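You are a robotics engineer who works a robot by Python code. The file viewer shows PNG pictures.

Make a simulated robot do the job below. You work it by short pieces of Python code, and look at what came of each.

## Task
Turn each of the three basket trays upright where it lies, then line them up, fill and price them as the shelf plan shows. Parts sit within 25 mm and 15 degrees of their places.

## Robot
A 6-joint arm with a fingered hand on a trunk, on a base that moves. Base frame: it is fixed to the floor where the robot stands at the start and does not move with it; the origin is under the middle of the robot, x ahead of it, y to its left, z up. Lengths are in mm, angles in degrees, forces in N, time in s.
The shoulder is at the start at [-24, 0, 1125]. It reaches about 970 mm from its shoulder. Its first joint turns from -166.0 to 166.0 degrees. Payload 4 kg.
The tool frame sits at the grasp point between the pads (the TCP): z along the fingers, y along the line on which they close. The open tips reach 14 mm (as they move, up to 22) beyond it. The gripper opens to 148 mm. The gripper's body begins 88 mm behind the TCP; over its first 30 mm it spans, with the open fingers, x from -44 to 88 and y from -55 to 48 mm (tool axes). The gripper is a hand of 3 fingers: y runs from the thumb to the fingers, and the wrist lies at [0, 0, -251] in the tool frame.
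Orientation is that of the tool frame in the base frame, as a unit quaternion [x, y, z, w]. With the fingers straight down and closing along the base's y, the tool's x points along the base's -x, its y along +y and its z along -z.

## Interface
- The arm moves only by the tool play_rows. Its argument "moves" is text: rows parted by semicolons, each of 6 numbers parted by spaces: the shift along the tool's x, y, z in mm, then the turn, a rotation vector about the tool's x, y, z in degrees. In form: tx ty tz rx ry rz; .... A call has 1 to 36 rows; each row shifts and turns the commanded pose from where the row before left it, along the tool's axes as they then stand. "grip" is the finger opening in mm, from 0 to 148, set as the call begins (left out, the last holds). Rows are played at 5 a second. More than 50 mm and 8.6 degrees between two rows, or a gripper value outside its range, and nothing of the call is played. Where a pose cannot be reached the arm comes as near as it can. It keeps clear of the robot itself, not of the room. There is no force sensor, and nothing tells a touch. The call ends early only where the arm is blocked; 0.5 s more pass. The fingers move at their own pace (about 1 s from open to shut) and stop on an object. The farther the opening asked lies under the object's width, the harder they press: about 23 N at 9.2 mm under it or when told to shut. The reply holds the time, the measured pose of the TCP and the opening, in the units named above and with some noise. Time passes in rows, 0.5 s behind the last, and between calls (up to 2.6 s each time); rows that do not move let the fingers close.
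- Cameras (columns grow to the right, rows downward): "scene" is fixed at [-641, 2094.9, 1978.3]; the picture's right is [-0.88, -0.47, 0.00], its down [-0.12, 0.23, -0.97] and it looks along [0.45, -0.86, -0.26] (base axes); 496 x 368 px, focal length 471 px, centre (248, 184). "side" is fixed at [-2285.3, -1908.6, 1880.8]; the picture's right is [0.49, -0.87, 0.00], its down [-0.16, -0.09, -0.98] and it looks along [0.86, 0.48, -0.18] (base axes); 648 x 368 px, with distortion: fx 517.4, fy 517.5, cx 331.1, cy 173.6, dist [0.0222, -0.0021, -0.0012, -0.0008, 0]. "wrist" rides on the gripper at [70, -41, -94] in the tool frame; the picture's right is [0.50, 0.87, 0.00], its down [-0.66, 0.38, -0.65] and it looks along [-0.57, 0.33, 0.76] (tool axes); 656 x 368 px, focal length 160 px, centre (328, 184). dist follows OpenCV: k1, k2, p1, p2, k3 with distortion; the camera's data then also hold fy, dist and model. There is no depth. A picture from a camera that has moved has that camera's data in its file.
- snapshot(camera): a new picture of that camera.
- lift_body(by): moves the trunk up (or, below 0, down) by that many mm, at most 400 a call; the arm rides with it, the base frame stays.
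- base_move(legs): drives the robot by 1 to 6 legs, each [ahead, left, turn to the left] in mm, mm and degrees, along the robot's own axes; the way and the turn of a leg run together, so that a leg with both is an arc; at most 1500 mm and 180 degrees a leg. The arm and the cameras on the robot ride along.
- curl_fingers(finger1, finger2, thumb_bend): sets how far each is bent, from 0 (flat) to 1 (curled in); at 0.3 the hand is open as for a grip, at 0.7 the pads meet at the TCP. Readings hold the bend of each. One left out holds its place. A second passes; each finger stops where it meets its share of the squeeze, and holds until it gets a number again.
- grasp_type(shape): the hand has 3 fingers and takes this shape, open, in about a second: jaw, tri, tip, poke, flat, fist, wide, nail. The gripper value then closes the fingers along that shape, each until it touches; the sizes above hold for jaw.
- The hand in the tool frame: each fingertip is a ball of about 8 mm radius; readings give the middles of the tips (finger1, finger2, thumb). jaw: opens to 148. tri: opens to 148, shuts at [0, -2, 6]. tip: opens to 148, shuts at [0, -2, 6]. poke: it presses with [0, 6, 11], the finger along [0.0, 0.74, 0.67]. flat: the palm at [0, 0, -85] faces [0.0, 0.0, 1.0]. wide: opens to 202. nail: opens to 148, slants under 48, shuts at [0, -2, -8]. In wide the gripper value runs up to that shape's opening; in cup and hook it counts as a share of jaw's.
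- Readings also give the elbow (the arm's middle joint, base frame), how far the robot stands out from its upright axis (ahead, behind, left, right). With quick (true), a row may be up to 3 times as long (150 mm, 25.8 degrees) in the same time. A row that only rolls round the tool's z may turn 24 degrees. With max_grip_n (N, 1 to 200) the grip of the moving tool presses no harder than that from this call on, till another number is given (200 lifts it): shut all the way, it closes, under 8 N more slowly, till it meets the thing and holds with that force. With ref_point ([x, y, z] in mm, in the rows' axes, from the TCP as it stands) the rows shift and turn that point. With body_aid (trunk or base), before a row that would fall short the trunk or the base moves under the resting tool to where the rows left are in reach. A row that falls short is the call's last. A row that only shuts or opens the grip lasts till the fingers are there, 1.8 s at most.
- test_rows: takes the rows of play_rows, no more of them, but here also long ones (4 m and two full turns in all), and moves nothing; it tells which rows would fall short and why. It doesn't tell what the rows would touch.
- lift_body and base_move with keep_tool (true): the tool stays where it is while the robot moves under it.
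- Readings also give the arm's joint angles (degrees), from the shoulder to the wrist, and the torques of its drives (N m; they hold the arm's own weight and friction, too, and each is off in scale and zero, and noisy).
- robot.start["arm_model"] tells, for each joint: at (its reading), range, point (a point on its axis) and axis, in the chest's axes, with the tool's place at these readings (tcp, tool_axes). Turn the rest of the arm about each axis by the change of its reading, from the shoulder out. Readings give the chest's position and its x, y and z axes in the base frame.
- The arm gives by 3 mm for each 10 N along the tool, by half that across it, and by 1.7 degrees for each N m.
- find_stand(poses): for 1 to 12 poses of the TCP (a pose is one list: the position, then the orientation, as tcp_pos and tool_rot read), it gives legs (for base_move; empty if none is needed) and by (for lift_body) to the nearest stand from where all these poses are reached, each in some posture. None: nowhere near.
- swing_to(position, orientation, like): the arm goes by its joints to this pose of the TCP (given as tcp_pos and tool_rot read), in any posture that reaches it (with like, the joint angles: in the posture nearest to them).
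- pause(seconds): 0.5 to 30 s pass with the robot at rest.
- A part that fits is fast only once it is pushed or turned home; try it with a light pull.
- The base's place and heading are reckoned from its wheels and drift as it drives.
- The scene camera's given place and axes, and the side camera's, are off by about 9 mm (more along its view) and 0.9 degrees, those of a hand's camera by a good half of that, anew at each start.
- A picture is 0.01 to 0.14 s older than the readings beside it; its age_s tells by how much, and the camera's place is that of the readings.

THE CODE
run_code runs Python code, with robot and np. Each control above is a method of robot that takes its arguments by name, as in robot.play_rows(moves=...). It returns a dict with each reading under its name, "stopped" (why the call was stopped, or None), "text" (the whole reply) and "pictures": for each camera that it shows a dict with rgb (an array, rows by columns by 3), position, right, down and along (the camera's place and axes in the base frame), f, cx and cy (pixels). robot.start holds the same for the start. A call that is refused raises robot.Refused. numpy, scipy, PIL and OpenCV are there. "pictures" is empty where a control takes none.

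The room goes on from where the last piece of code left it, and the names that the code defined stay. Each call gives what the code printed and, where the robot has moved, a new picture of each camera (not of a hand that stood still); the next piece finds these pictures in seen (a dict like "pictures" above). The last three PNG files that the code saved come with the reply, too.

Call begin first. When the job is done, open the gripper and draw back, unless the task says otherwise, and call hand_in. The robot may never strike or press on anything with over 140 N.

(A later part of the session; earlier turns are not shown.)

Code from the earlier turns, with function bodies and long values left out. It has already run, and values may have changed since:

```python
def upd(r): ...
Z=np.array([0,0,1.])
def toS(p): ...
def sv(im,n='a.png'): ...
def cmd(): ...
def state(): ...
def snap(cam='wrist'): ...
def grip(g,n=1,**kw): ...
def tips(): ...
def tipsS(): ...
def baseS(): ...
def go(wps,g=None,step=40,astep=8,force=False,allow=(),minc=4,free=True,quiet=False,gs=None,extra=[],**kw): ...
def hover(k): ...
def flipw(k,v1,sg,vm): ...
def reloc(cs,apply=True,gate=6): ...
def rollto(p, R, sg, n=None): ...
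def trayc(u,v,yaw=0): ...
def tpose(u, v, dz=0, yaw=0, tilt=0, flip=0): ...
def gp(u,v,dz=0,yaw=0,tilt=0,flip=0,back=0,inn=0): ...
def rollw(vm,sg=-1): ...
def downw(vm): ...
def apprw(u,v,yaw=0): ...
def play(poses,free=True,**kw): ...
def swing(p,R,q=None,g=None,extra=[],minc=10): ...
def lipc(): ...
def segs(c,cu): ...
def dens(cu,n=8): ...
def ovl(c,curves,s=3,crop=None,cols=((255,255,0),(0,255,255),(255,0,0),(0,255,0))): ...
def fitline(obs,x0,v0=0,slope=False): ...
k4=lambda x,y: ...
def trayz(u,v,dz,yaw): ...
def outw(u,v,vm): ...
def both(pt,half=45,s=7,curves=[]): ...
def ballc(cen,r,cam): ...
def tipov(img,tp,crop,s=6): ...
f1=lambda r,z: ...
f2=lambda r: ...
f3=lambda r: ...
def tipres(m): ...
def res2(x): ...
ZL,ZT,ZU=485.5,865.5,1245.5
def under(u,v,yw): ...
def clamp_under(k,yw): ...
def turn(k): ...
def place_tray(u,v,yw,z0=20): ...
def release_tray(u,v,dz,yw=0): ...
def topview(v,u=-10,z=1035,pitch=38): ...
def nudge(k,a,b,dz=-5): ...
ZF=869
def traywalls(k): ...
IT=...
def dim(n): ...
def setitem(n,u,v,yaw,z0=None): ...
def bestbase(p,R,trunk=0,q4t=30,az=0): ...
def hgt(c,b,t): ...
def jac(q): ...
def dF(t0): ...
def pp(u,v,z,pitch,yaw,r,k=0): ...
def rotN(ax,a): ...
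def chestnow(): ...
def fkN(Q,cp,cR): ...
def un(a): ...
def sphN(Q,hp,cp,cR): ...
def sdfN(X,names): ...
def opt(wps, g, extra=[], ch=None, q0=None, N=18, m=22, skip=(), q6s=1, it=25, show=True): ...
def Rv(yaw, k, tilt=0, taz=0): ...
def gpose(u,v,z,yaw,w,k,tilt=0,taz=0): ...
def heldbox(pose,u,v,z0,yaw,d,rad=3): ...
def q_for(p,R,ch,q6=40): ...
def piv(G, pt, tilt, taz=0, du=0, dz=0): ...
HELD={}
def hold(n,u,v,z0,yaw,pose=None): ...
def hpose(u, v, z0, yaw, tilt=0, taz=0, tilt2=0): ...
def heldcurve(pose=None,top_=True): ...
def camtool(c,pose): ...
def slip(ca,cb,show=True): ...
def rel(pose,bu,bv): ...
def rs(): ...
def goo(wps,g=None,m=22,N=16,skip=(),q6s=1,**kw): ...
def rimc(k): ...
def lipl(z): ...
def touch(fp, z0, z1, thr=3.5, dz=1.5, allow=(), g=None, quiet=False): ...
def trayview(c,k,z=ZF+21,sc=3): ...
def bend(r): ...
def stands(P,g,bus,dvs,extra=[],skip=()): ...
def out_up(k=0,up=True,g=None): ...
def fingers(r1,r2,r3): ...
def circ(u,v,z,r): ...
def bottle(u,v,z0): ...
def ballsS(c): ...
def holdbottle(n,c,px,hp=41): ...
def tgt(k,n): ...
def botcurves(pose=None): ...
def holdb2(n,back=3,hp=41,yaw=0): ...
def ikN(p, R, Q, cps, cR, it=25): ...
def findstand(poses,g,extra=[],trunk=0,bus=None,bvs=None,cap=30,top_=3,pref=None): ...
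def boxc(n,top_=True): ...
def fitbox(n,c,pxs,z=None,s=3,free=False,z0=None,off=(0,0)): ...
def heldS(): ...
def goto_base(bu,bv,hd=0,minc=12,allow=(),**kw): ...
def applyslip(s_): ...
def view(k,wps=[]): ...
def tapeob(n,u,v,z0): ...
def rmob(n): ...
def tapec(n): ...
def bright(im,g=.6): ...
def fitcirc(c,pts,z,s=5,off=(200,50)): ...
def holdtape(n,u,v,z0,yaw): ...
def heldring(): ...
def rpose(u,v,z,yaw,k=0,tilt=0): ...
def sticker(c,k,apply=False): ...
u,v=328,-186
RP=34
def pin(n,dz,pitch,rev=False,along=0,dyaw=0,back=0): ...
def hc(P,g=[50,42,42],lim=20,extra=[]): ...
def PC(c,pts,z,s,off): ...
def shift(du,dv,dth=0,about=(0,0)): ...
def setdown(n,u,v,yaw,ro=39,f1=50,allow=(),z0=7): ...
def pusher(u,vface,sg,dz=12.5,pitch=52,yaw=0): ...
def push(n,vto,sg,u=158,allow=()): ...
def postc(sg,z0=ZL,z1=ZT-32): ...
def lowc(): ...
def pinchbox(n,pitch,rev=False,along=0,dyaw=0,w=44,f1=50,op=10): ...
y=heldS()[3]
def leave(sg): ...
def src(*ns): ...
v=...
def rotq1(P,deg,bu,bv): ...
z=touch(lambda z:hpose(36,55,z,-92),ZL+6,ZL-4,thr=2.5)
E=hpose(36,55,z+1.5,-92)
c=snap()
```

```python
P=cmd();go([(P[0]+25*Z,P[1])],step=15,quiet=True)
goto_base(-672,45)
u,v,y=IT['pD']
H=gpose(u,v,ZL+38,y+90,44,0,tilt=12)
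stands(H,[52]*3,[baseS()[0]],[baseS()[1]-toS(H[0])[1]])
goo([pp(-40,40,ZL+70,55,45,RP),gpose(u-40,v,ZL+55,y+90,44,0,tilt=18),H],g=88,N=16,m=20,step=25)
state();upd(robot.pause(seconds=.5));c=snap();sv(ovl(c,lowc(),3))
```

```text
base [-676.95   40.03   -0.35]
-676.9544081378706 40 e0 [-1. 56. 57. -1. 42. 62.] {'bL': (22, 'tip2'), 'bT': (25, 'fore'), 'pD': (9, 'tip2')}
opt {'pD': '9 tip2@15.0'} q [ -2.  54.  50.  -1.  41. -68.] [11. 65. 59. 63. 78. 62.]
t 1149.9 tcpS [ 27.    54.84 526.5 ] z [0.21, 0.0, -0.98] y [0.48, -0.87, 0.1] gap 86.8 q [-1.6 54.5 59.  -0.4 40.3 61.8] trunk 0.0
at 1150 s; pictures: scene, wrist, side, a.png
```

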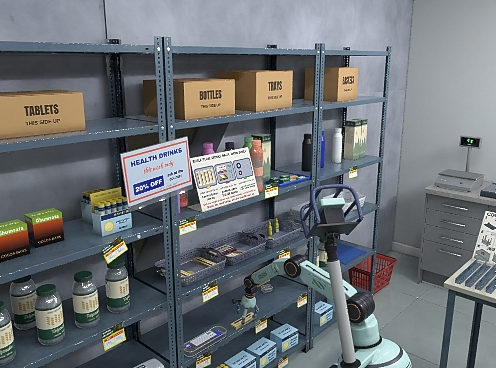

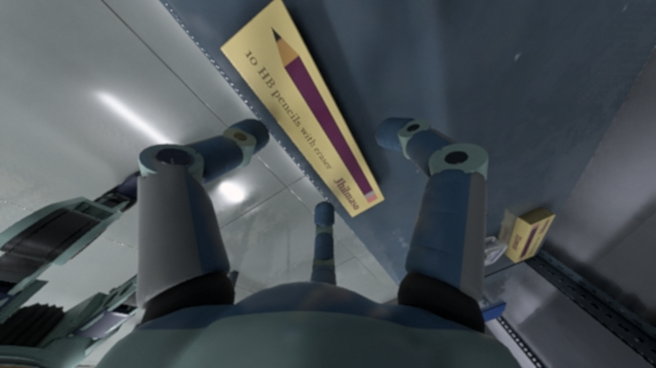

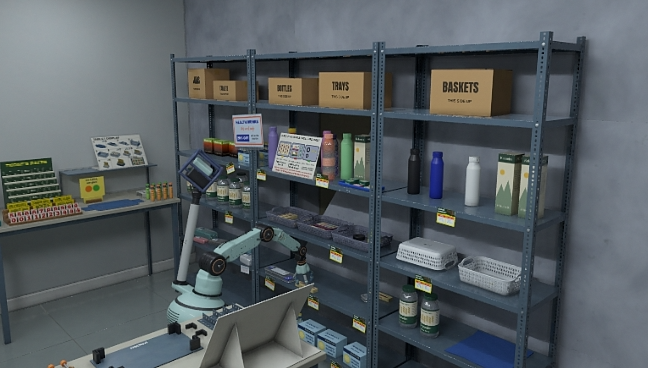

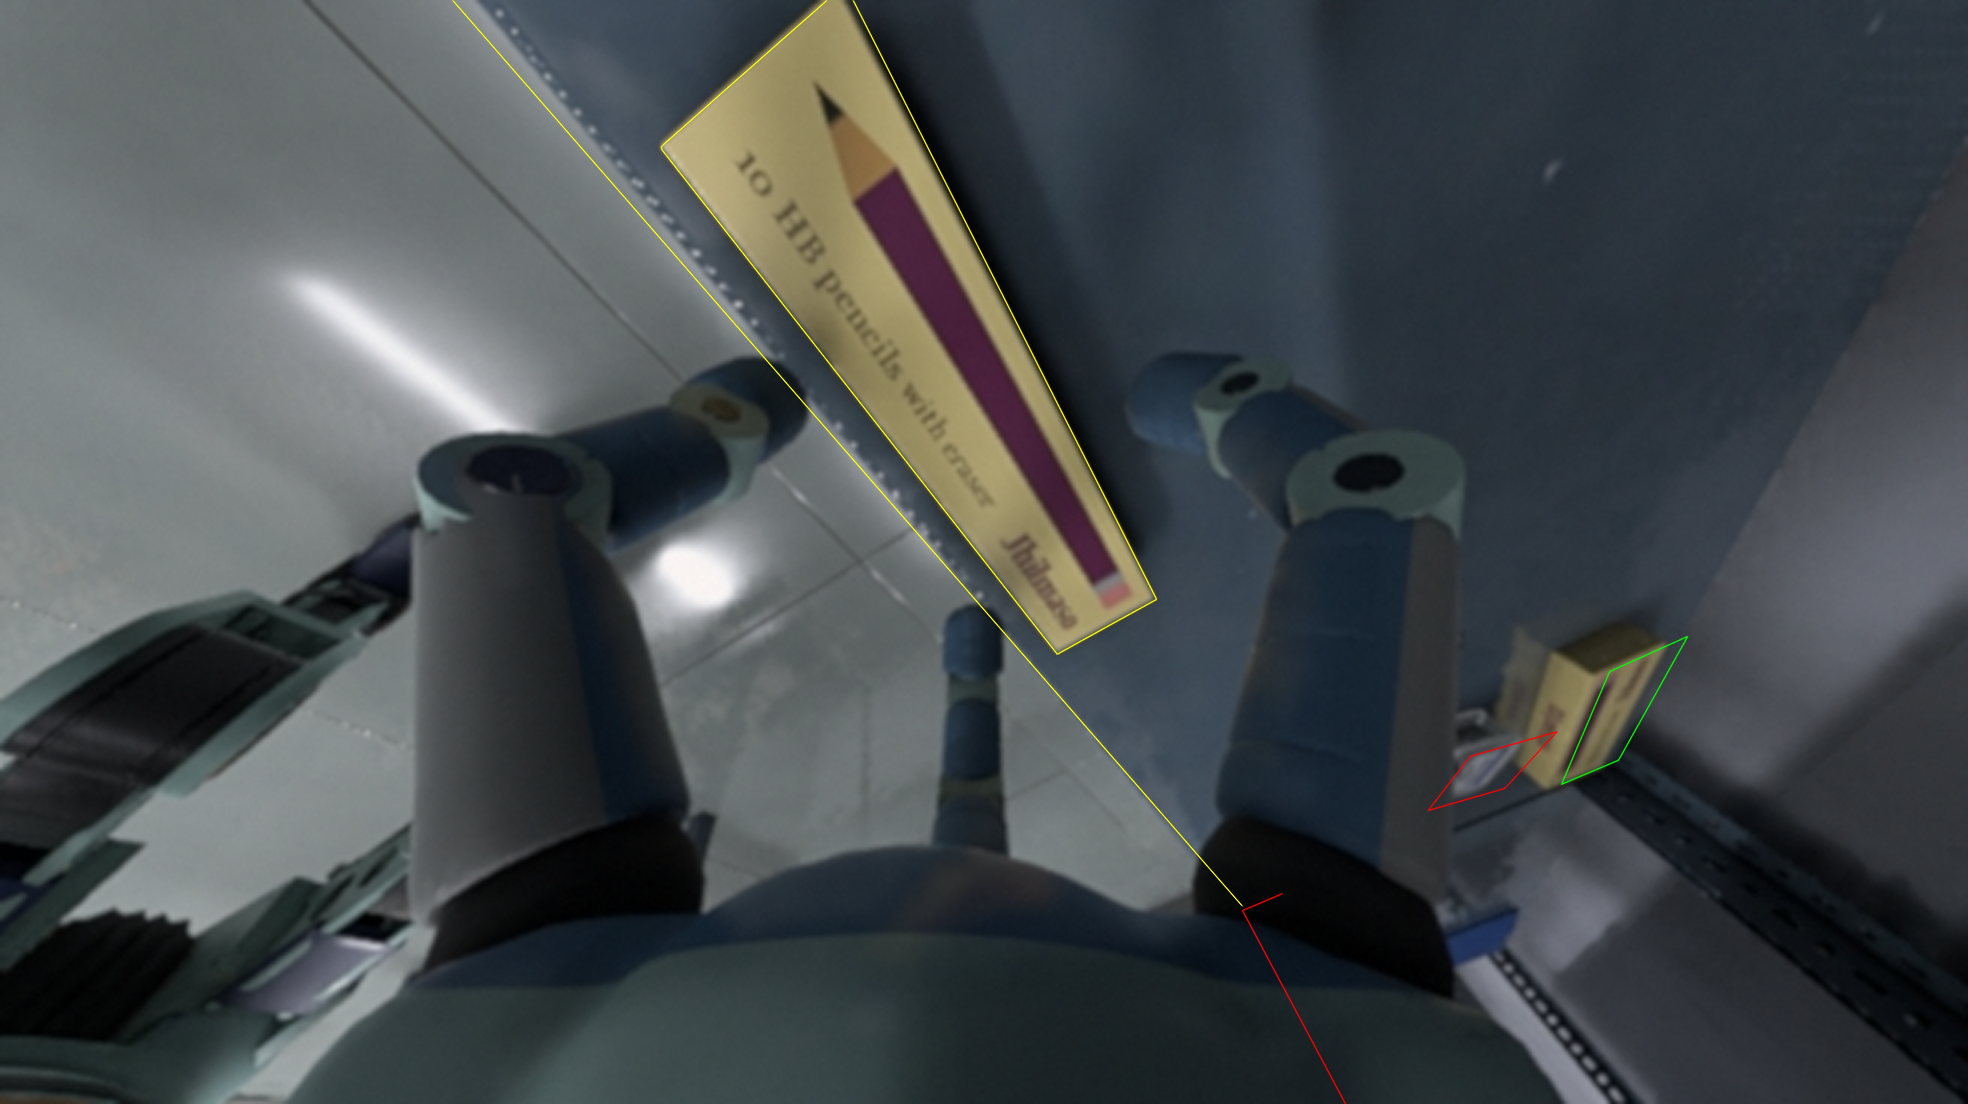

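```python
fitbox('pD',c,[(663,148),(1155,599),(1057,651)])
u,v,y=IT['pD']
go([gpose(u,v,ZL+22,y+90,44,0,tilt=8),gpose(u,v,ZL+12,y+90,44,0,tilt=2)],g=82,step=8,astep=3,allow=('bL','pD'))
upd(robot.pause(seconds=.5));c0=snap();print(tipsS())
hold('pD',u,v,ZL,y)
grip(50,4,max_grip_n=10);ca=snap();print(tips(),tipsS());state()
s1=slip(c0,ca)
sv(ovl(ca,[heldcurve()],2))
```

```text
pD [ 39.7  55.  -90.4 179.   44. ] res 0.9
chk n=5 err 0.0 dq 7 q4 33..59 q5 -1..-0 q6 40..63 q7 62..62 {'bL': '3 tip2@4', 'bT': '20 fore@2', 'pD': '4 tip2@1'}
[[ 78.75  53.65 499.14]
 [  4.51  14.34 497.17]
 [  5.95  97.61 496.69]]
[[ 33.3  19.1   6.4]
 [-26.9  14.5   4.9]
 [  0.1 -31.4   4.7]] [[ 68.27  54.5  498.91]
 [ 13.57  28.91 498.38]
 [ 14.5   82.15 498.38]]
t 1154.1 tcpS [ 29.66  54.78 503.8 ] z [0.04, -0.0, -1.0] y [0.49, -0.87, 0.02] gap 51.4 q [-1.7 67.8 33.2 -0.7 62.8 61.8] trunk 0.0
slip n 70 shift [ 0.97  1.6  -0.43] turn [ 0.71 -0.12 -0.26]
at 1154 s; pictures: scene, wrist, side, a.png
```

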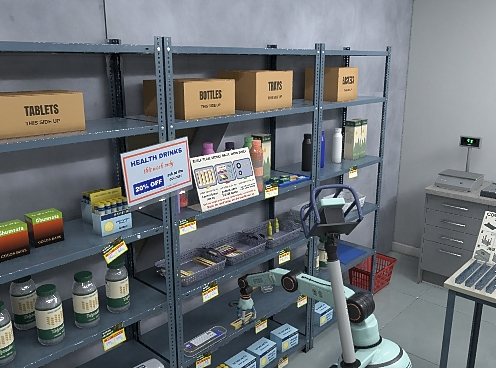

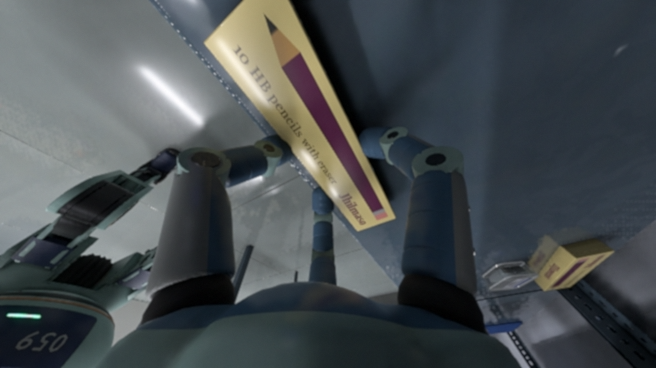

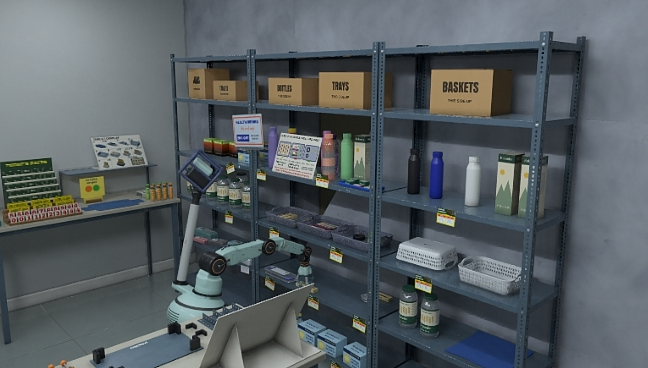

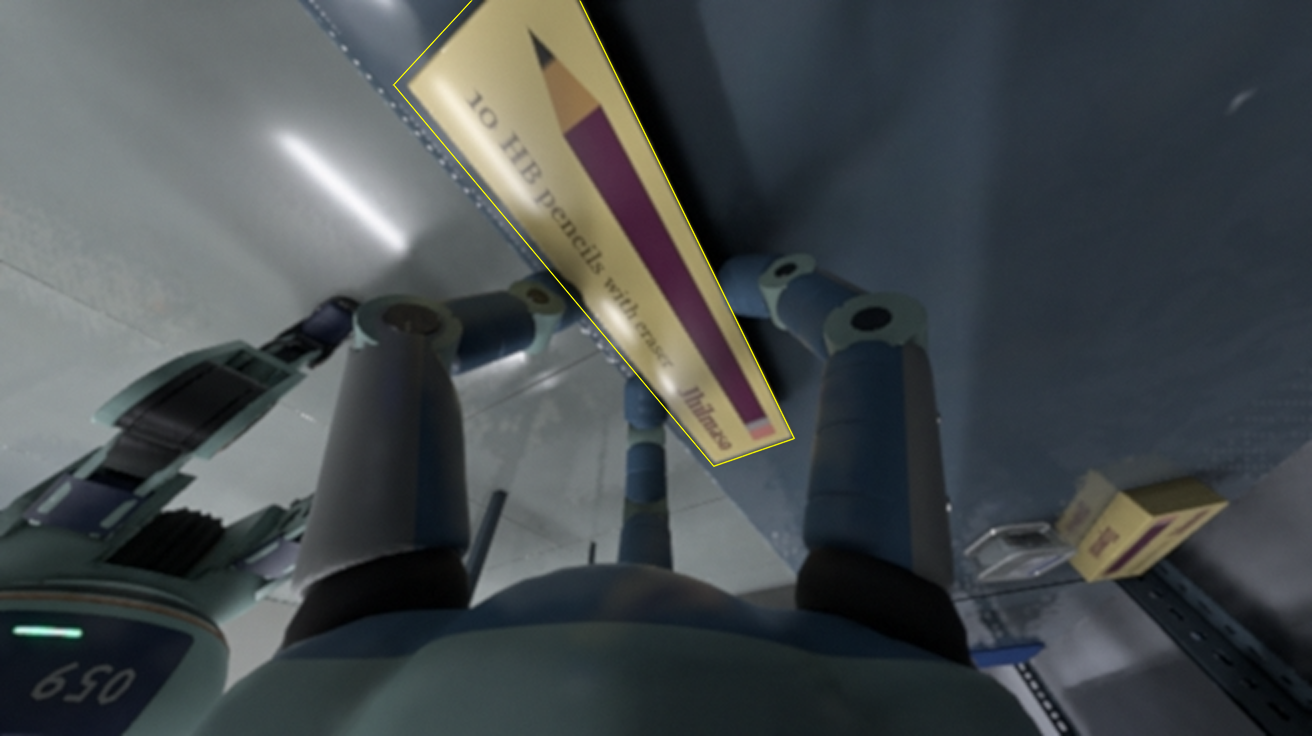

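```python
grip(41,4);ca=snap();print(tips(),tipsS());state()
s1=slip(c0,ca);applyslip(s1*[1,1,0,0,0,1])
go([hpose(u-2,v,ZL+8,y,tilt=2),hpose(u-10,v,ZL+20,y,tilt=6)],step=7,astep=3,extra=HELD['ex'],allow=('bL',))
upd(robot.pause(seconds=.8));cb=snap();s2=slip(ca,cb);print(tips());state()
sv(ovl(cb,[heldcurve()],2))
```

```text
[[ 31.6  18.8   6.1]
 [-26.5  12.1   3.9]
 [  0.1 -31.4   4.7]] [[ 66.6   54.03 498.85]
 [ 12.67  31.29 499.04]
 [ 14.47  82.25 498.08]]
t 1155.0 tcpS [ 29.63  54.88 503.5 ] z [0.04, -0.0, -1.0] y [0.49, -0.87, 0.02] gap 52.6 q [-1.6 67.8 33.2 -0.6 62.8 61.7] trunk 0.0
slip n 70 shift [ 2.18 -0.59 -3.02] turn [ 0.8  -1.67 -0.46]
chk n=5 err 0.0 dq 5 q4 33..56 q5 -1..-1 q6 46..63 q7 62..62 {'bL': '3 held@0', 'bT': '15 fore@2'}
slip n 83 shift [-0.27  0.16 -0.53] turn [ 0.06 -0.47  1.22]
[[ 32.9  17.4   5.4]
 [-25.3  12.6   4.1]
 [  0.1 -31.4   4.7]]
t 1157.9 tcpS [ 18.59  55.71 522.8 ] z [0.14, -0.01, -0.99] y [0.5, -0.87, 0.07] gap 52.4 q [-1.9 56.5 54.7 -1.3 47.  62.1] trunk 0.0
at 1158 s; pictures: scene, wrist, side, a.png
```

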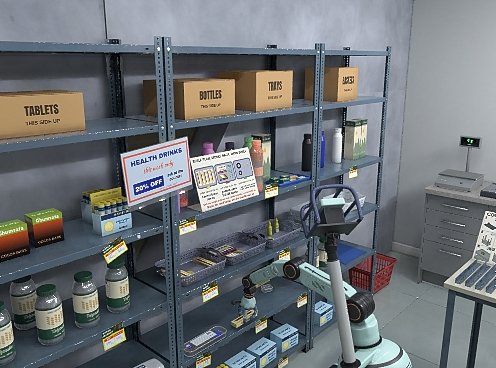

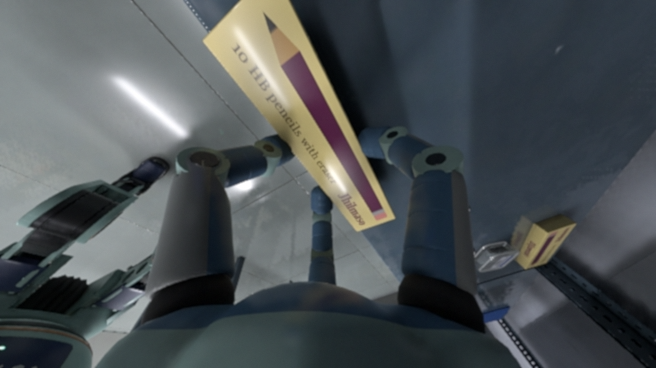

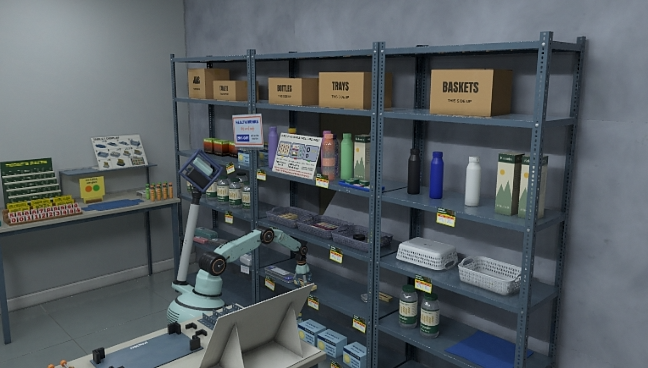

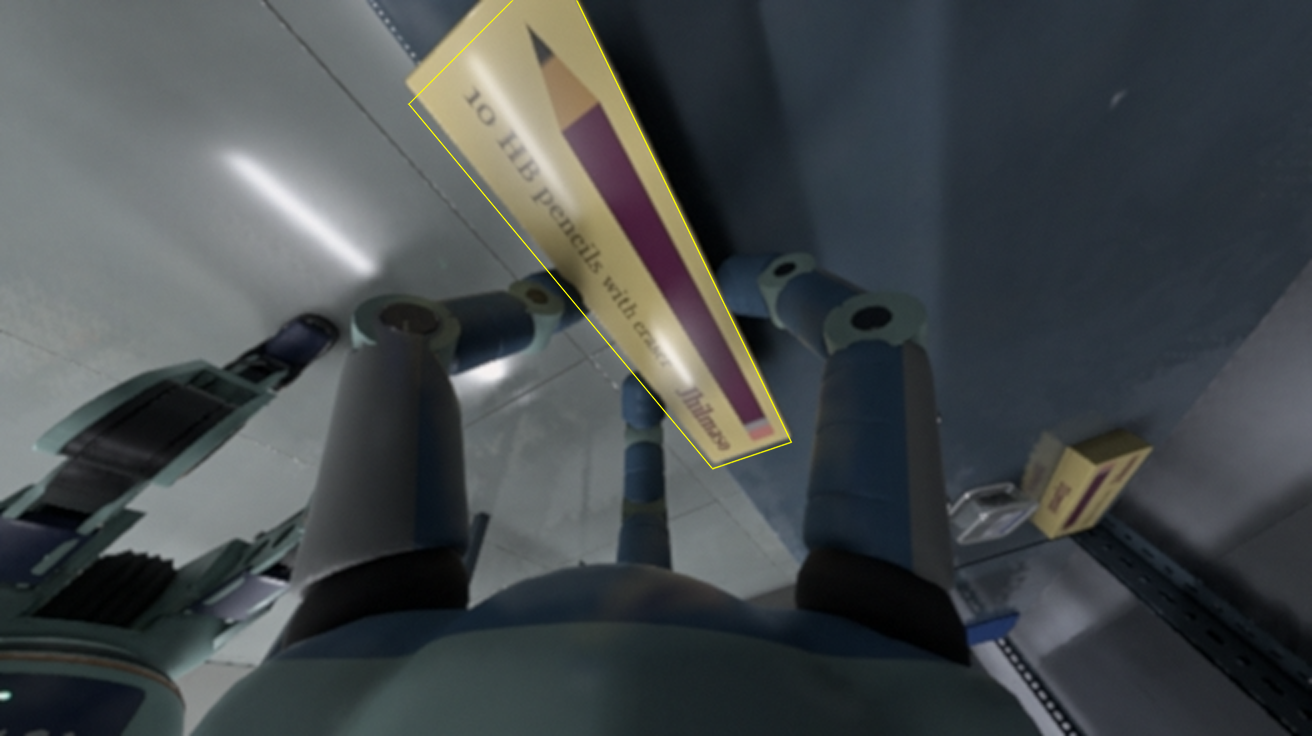

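```python
applyslip(np.array([-2,1.5,0,0,0,.8]))
b=baseS()
goo([hpose(-70,b[1],ZL+45,-90,tilt=18),hpose(-130,b[1],750,-90,tilt=28),hpose(-100,b[1],965,-90,tilt=32)],N=20,m=28,step=30)
state()
goto_base(-630,318)
upd(robot.pause(seconds=.5));c=snap();print(heldS(),tips())
sv(ovl(c,[heldcurve(),rimc(1),rimc(2),lipl(ZT),boxc('pB'),boxc('pE')],3))
```

```text
opt {} q [-2. -8. 55. -1. 39. 61.] [-1. 56. 96. -1. 46. 62.]
t 1163.4 tcpS [-117.86   38.62  974.5 ] z [0.56, -0.01, -0.83] y [0.41, -0.87, 0.28] gap 51.1 q [-0.5 -7.2 95.3 -0.5 44.  60.7] trunk 0.0
base [-621.61  322.41   -0.35]
[-49.16 319.11 964.07 -90.1 ] [[ 34.   17.6   6. ]
 [-24.   11.2   4.1]
 [  0.1 -31.4   4.7]]
at 1167 s; pictures: scene, wrist, side, a.png
```

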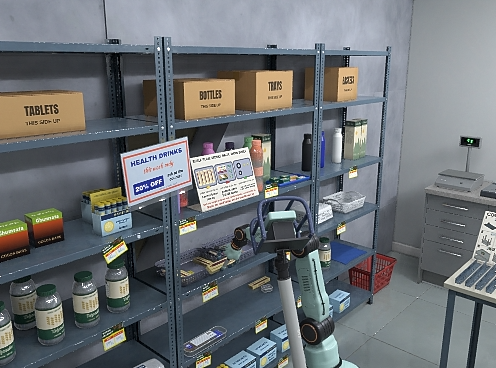

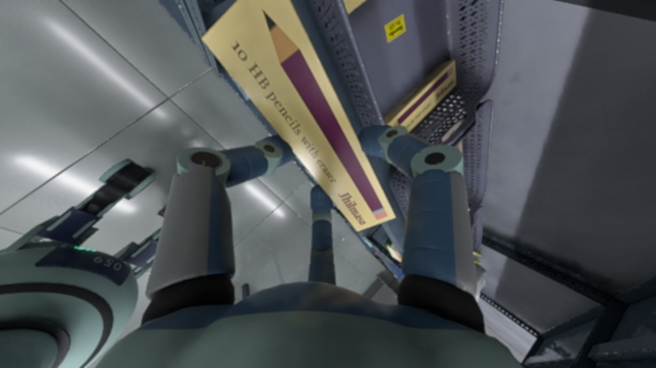

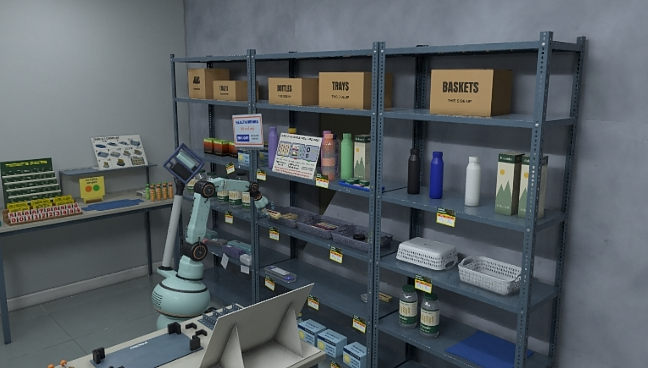

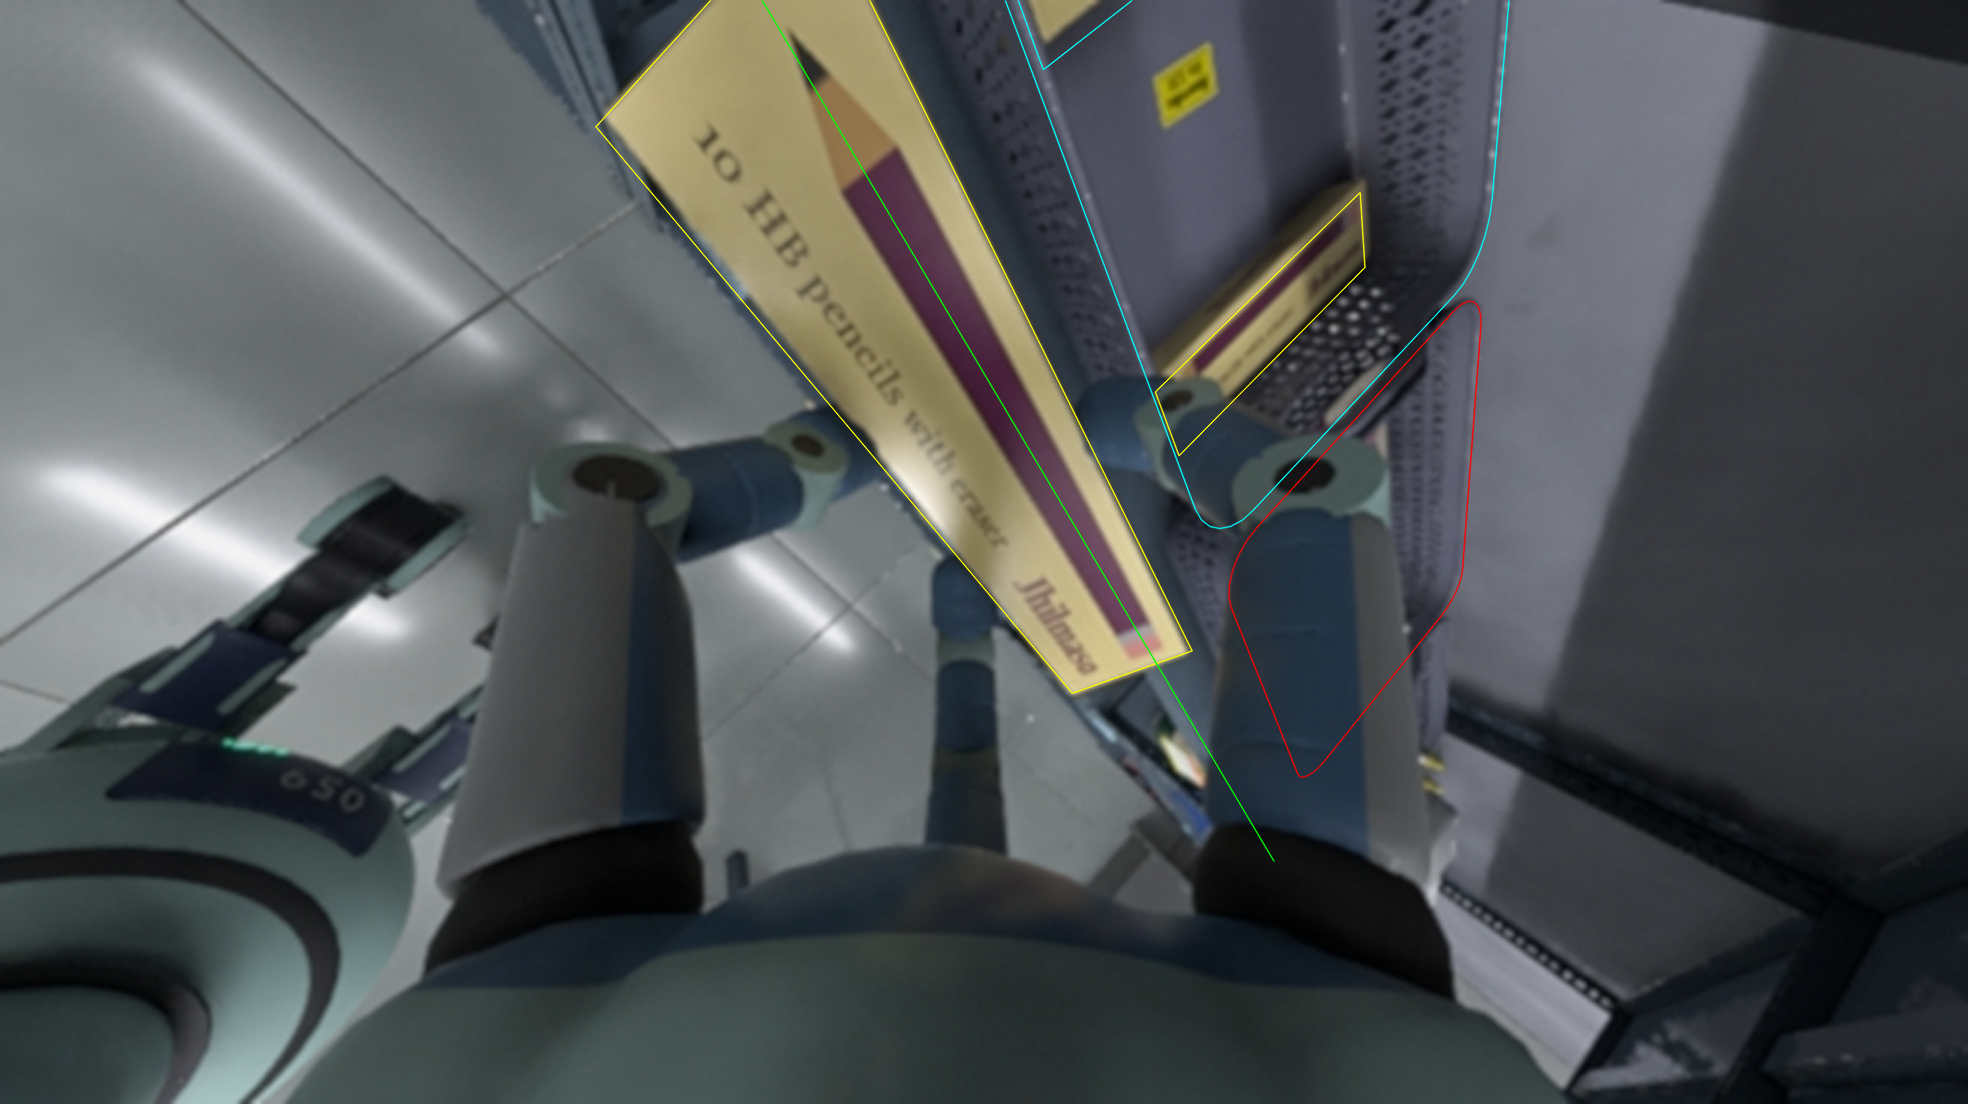

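```python
P=PC(c,[(1155,76),(1211,44),(1218,92),(1165,128)],ZF+1.5,3,(0,0));print(P.mean(0))
d=P.mean(0)-[158,337];shift(d[0]*.8,d[1]*.8)
for bu in (-470,-485,-500):
  for P in (hpose(100,315,ZF+60,-90,tilt=22),hpose(158,315,ZF+32,-90,tilt=5),hpose(158,315,ZF+30,-45),hpose(158,305,ZF+30,0),hpose(158,305,ZF+2,0)):
    stands(P,rs(),[bu],[315-toS(P[0])[1]],HELD['ex'],skip=('bT',))
```

```text
[159.17 343.1 ]
-470 315 e0 [-0. -2. 90. -1. 53. 61.] {'bU': (8, 'j6'), 't1F1': (22, 'f3.2'), 't1F2': (12, 'f3.1')}
-470 315 e0 [-0. 22. 54. -0. 83. 61.] {'bU': (3, 'fore'), 'pA': (26, 'held'), 'pE': (9, 'held'), 'pB': (9, 'held')}
-470 315 e0 [ 1. 29. 41.  2. 94. 14.] {'bU': (6, 'j6'), 'pE': (8, 'held'), 'pB': (8, 'held')}
-470 315 e0 [  3.  35.  31.   3. 100. -32.] {'bU': (6, 'j6'), 't1F0': (25, 'held'), 't1B0': (25, 'held'), 't1F1': (26, 'held'), 't1B1': (26, 'held')}
-470 315 e0 [  3.  32.  40.   3.  93. -32.] {'t1F0': (22, 'held'), 't1B0': (22, 'held'), 't1F1': (27, 'held'), 't1B1': (27, 'held'), 'pE': (27, 'f1.2'), 'pB': (18, 'f3.2')}
-485 315 e0 [-0.  1. 87. -1. 54. 61.] {'bU': (8, 'j6'), 't1F1': (22, 'f3.2'), 't1F2': (12, 'f3.1')}
-485 315 e0 [-0. 26. 48. -0. 85. 61.] {'bU': (5, 'fore'), 'pA': (26, 'held'), 'pE': (9, 'held'), 'pB': (9, 'held')}
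-485 315 e0 [ 1. 35. 31.  2. 99. 14.] {'bU': (6, 'j6'), 'pE': (8, 'held'), 'pB': (8, 'held')}
-485 315 e2 [  3.  44.  12.   3. 109. -32.] {'bU': (7, 'j6'), 't1F0': (25, 'held'), 't1B0': (25, 'held'), 't1F1': (26, 'held'), 't1B1': (26, 'held')}
-485 315 e0 [  3.  38.  29.   3.  98. -32.] {'t1F0': (22, 'held'), 't1B0': (22, 'held'), 't1F1': (27, 'held'), 't1B1': (27, 'held'), 'pE': (27, 'f1.2'), 'pB': (18, 'f3.2')}
-500 315 e0 [-0.  3. 84. -1. 55. 61.] {'bU': (8, 'j6'), 't1F1': (22, 'f3.2'), 't1F2': (12, 'f3.1')}
-500 315 e0 [-0. 30. 40. -0. 89. 61.] {'bU': (7, 'j6'), 'pA': (26, 'held'), 'pE': (9, 'held'), 'pB': (9, 'held')}
-500 315 e3 [  1.  44.  12.   2. 108.  15.] {'bU': (7, 'j6'), 'pE': (8, 'held'), 'pB': (8, 'held')}
-500 315 e11 [  3.  45.  12.   3. 108. -31.] {'bU': (11, 'j6'), 't1F0': (25, 'held'), 't1B0': (25, 'held'), 't1F1': (26, 'held'), 't1B1': (26, 'held')}
-500 315 e4 [  3.  47.  12.   3. 106. -32.] {'t1F0': (22, 'held'), 't1B0': (22, 'held'), 't1F1': (27, 'held'), 't1B1': (27, 'held'), 'pE': (27, 'f1.2'), 'pB': (18, 'f3.2')}
at 1167 s; pictures: none, as the robot has not moved
```

```python
goo([hpose(-60,318,960,-90,tilt=40)],N=6)
goto_base(-520,315)
print(heldS())
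upd(robot.pause(seconds=.5));c=snap();sticker(c,1)
w=opt([cmd(),hpose(95,325,935,-90,tilt=35),hpose(150,325,ZF+33,-90,tilt=18)],rs(),extra=HELD['ex'],m=16,N=14)
sv(ovl(c,[heldcurve(),rimc(1),rimc(2),lipl(ZT),boxc('pB'),boxc('pE')],3))
```

```text
opt {} q [ -1. -12.  95.  -2.  30.  61.] [ -0.  -7. 106.  -0.  44.  62.]
base [-523.84  313.51   -0.85]
[ 44.36 313.88 959.03 -90.13]
sticker 1 [-5.6 -0.1] [89.97 51.8 ]
opt {'bU': '11 fore@12.0', 't1F2': '14 held@0.0', 'pA': '15 held@13.0', 'pE': '5 held@13.0', 'pB': '5 held@13.0'} q [ -2. -13.  64.  -2.  30.  62.] [ -1.  18. 107.  -1.  64.  64.]
at 1170 s; pictures: scene, wrist, side, a.png
```

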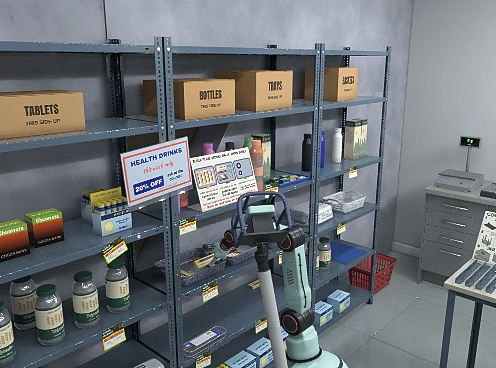

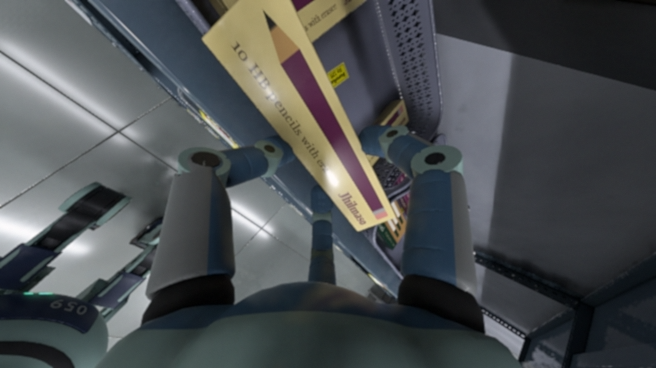

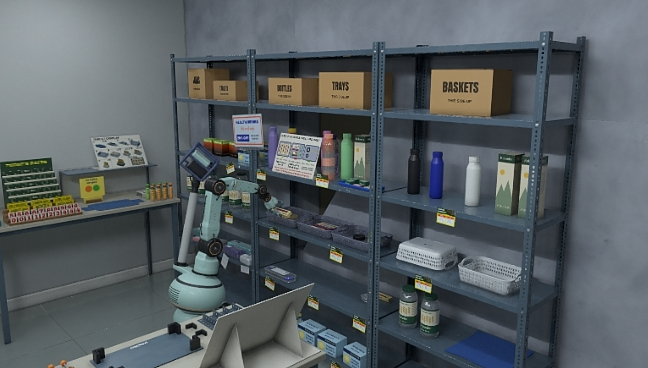

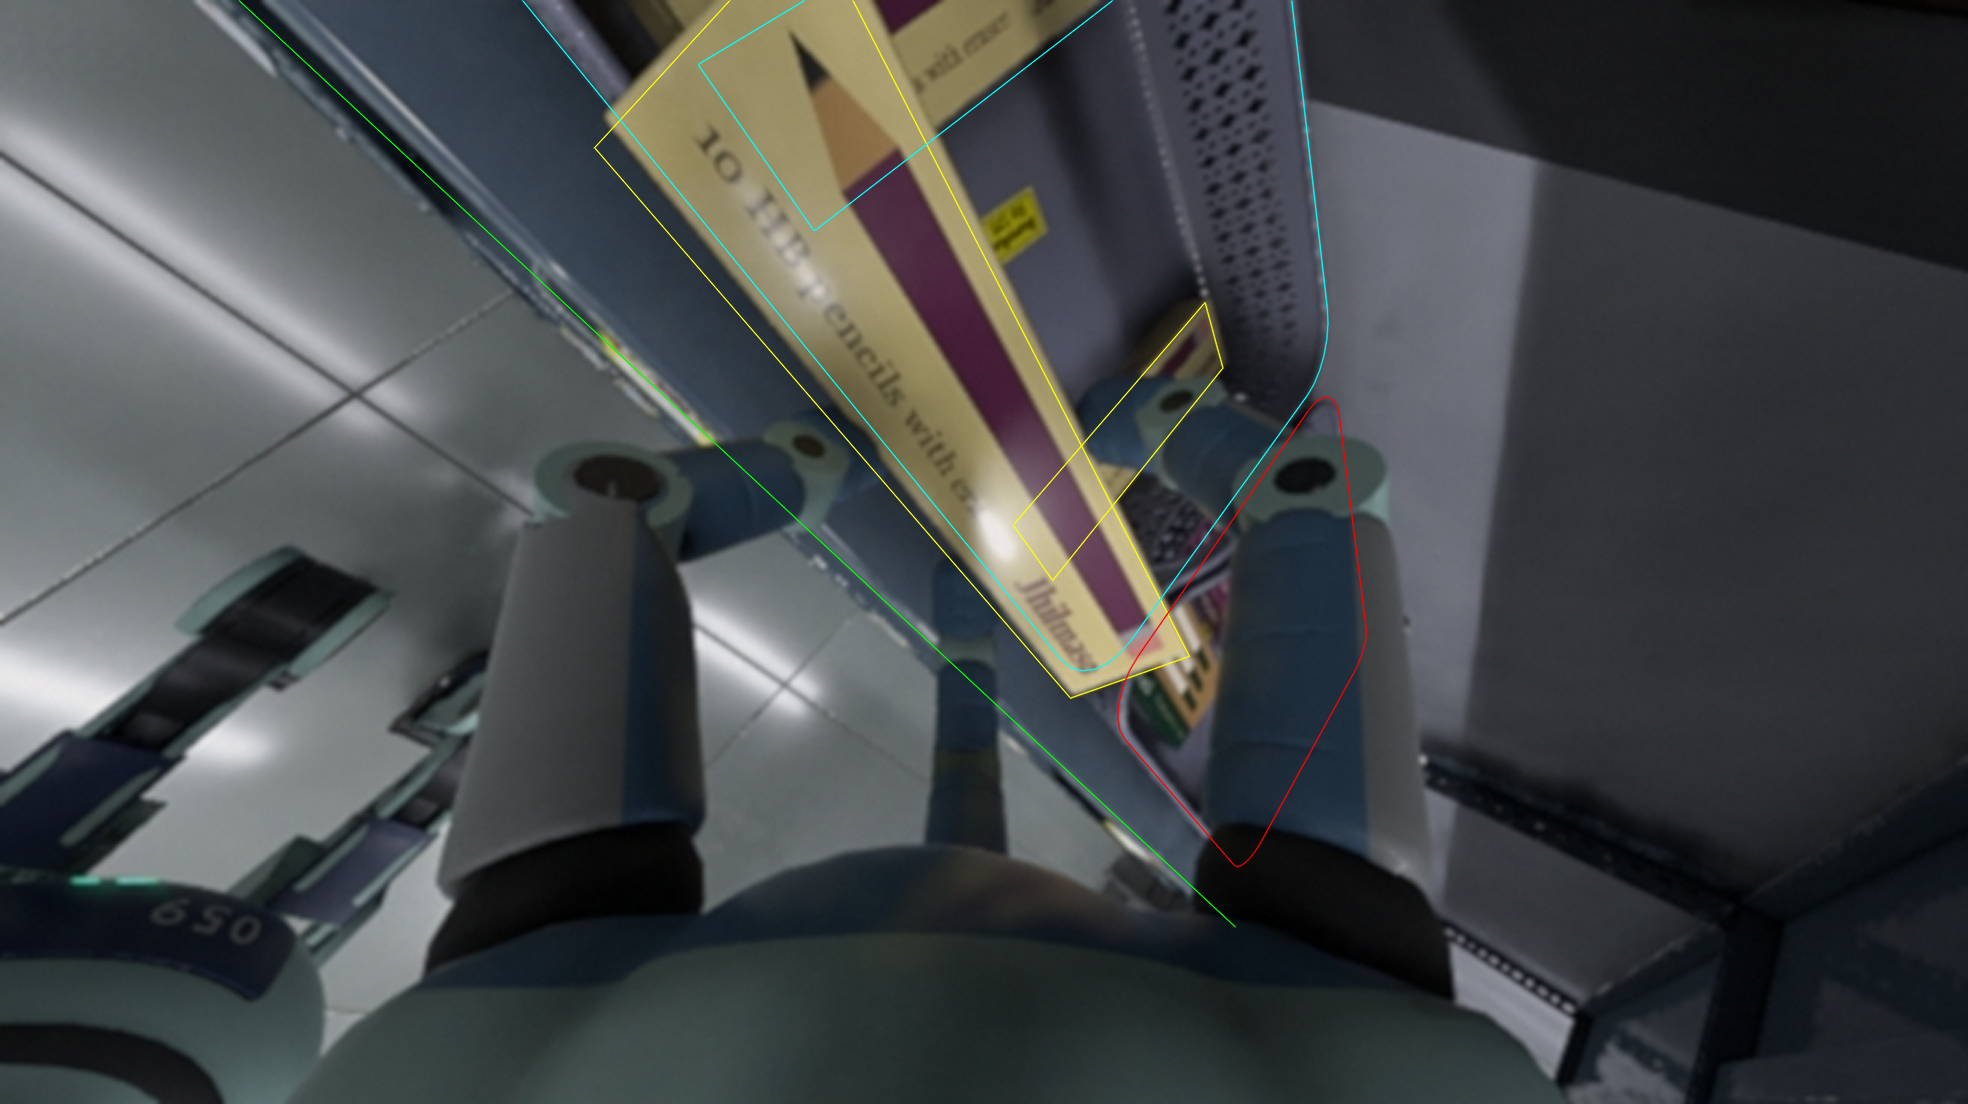

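```python
goto_base(-477,315)
goo([hpose(150,318,ZF+36,-90,tilt=20),hpose(158,314,ZF+31,-85,tilt=6),hpose(158,312,ZF+29.5,-50,tilt=1),hpose(158,310,ZF+27,-15),hpose(158,303,ZF+20,0)],N=22,m=12,step=15,astep=5,quiet=False)
state();upd(robot.pause(seconds=.5));c=snap();print(heldS(),tips())
sv(ovl(c,[heldcurve(),rimc(1),rimc(2),lipl(ZT),boxc('pB'),boxc('pE')],3))
```

```text
Traceback (most recent call last):
  File "code222", line 1, in <module>
    goto_base(-477,315)
    ~~~~~~~~~^^^^^^^^^^
  File "code138", line 8, in goto_base
    if best: raise RuntimeError('base sweep %s'%best)
             ^^^^^^^^^^^^^^^^^^^^^^^^^^^^^^^^^^^^^^^^
RuntimeError: base sweep {'t1F2': (np.float64(11.6), 'tip3', np.float64(0.25))}
at 1170 s; pictures: none, as the robot has not moved
```

```python
goto_base(-477,315,minc=8)
goo([hpose(150,318,ZF+36,-90,tilt=20),hpose(158,314,ZF+31,-85,tilt=6),hpose(158,312,ZF+29.5,-50,tilt=1),hpose(158,310,ZF+27,-15),hpose(158,303,ZF+20,0)],N=22,m=12,step=15,astep=5,quiet=False)
state();upd(robot.pause(seconds=.5));c=snap();print(heldS(),tips())
sv(ovl(c,[heldcurve(),rimc(1),rimc(2),lipl(ZT),boxc('pB'),boxc('pE')],3))
```

```text
base [-472.62  314.57   -0.95]
opt {'bU': '10 fore@12.5', 't1B0': '15 held@19.0', 't1B1': '11 held@15.5', 't1B2': '15 held@15.5', 'pE': '11 held@12.5', 'pB': '11 held@17.0'} q [ -1. -12.  32.  -2.  30. -32.] [  6.  35. 106.  15.  99.  62.]
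chk n=30 err 0.0 dq 4 q4 32..106 q5 -2..15 q6 30..99 q7 -32..62 {'bU': '10 fore@12', 't1B0': '15 held@25', 't1B1': '11 held@18', 't1B2': '15 held@18', 'pE': '11 held@12', 'pB': '11 held@21'}
t 1178.5 tcpS [157.39 292.01 908.  ] z [0.0, 0.03, -1.0] y [0.87, 0.49, 0.02] gap 50.3 q [  2.3  34.7  32.8   2.6  98.4 -32. ] trunk -1.0
[157.52 302.82 889.67  -0.25] [[ 32.4  18.3   6.2]
 [-23.6   9.6   4.2]
 [ -0.4 -29.4   5. ]]
at 1179 s; pictures: scene, wrist, side, a.png
```

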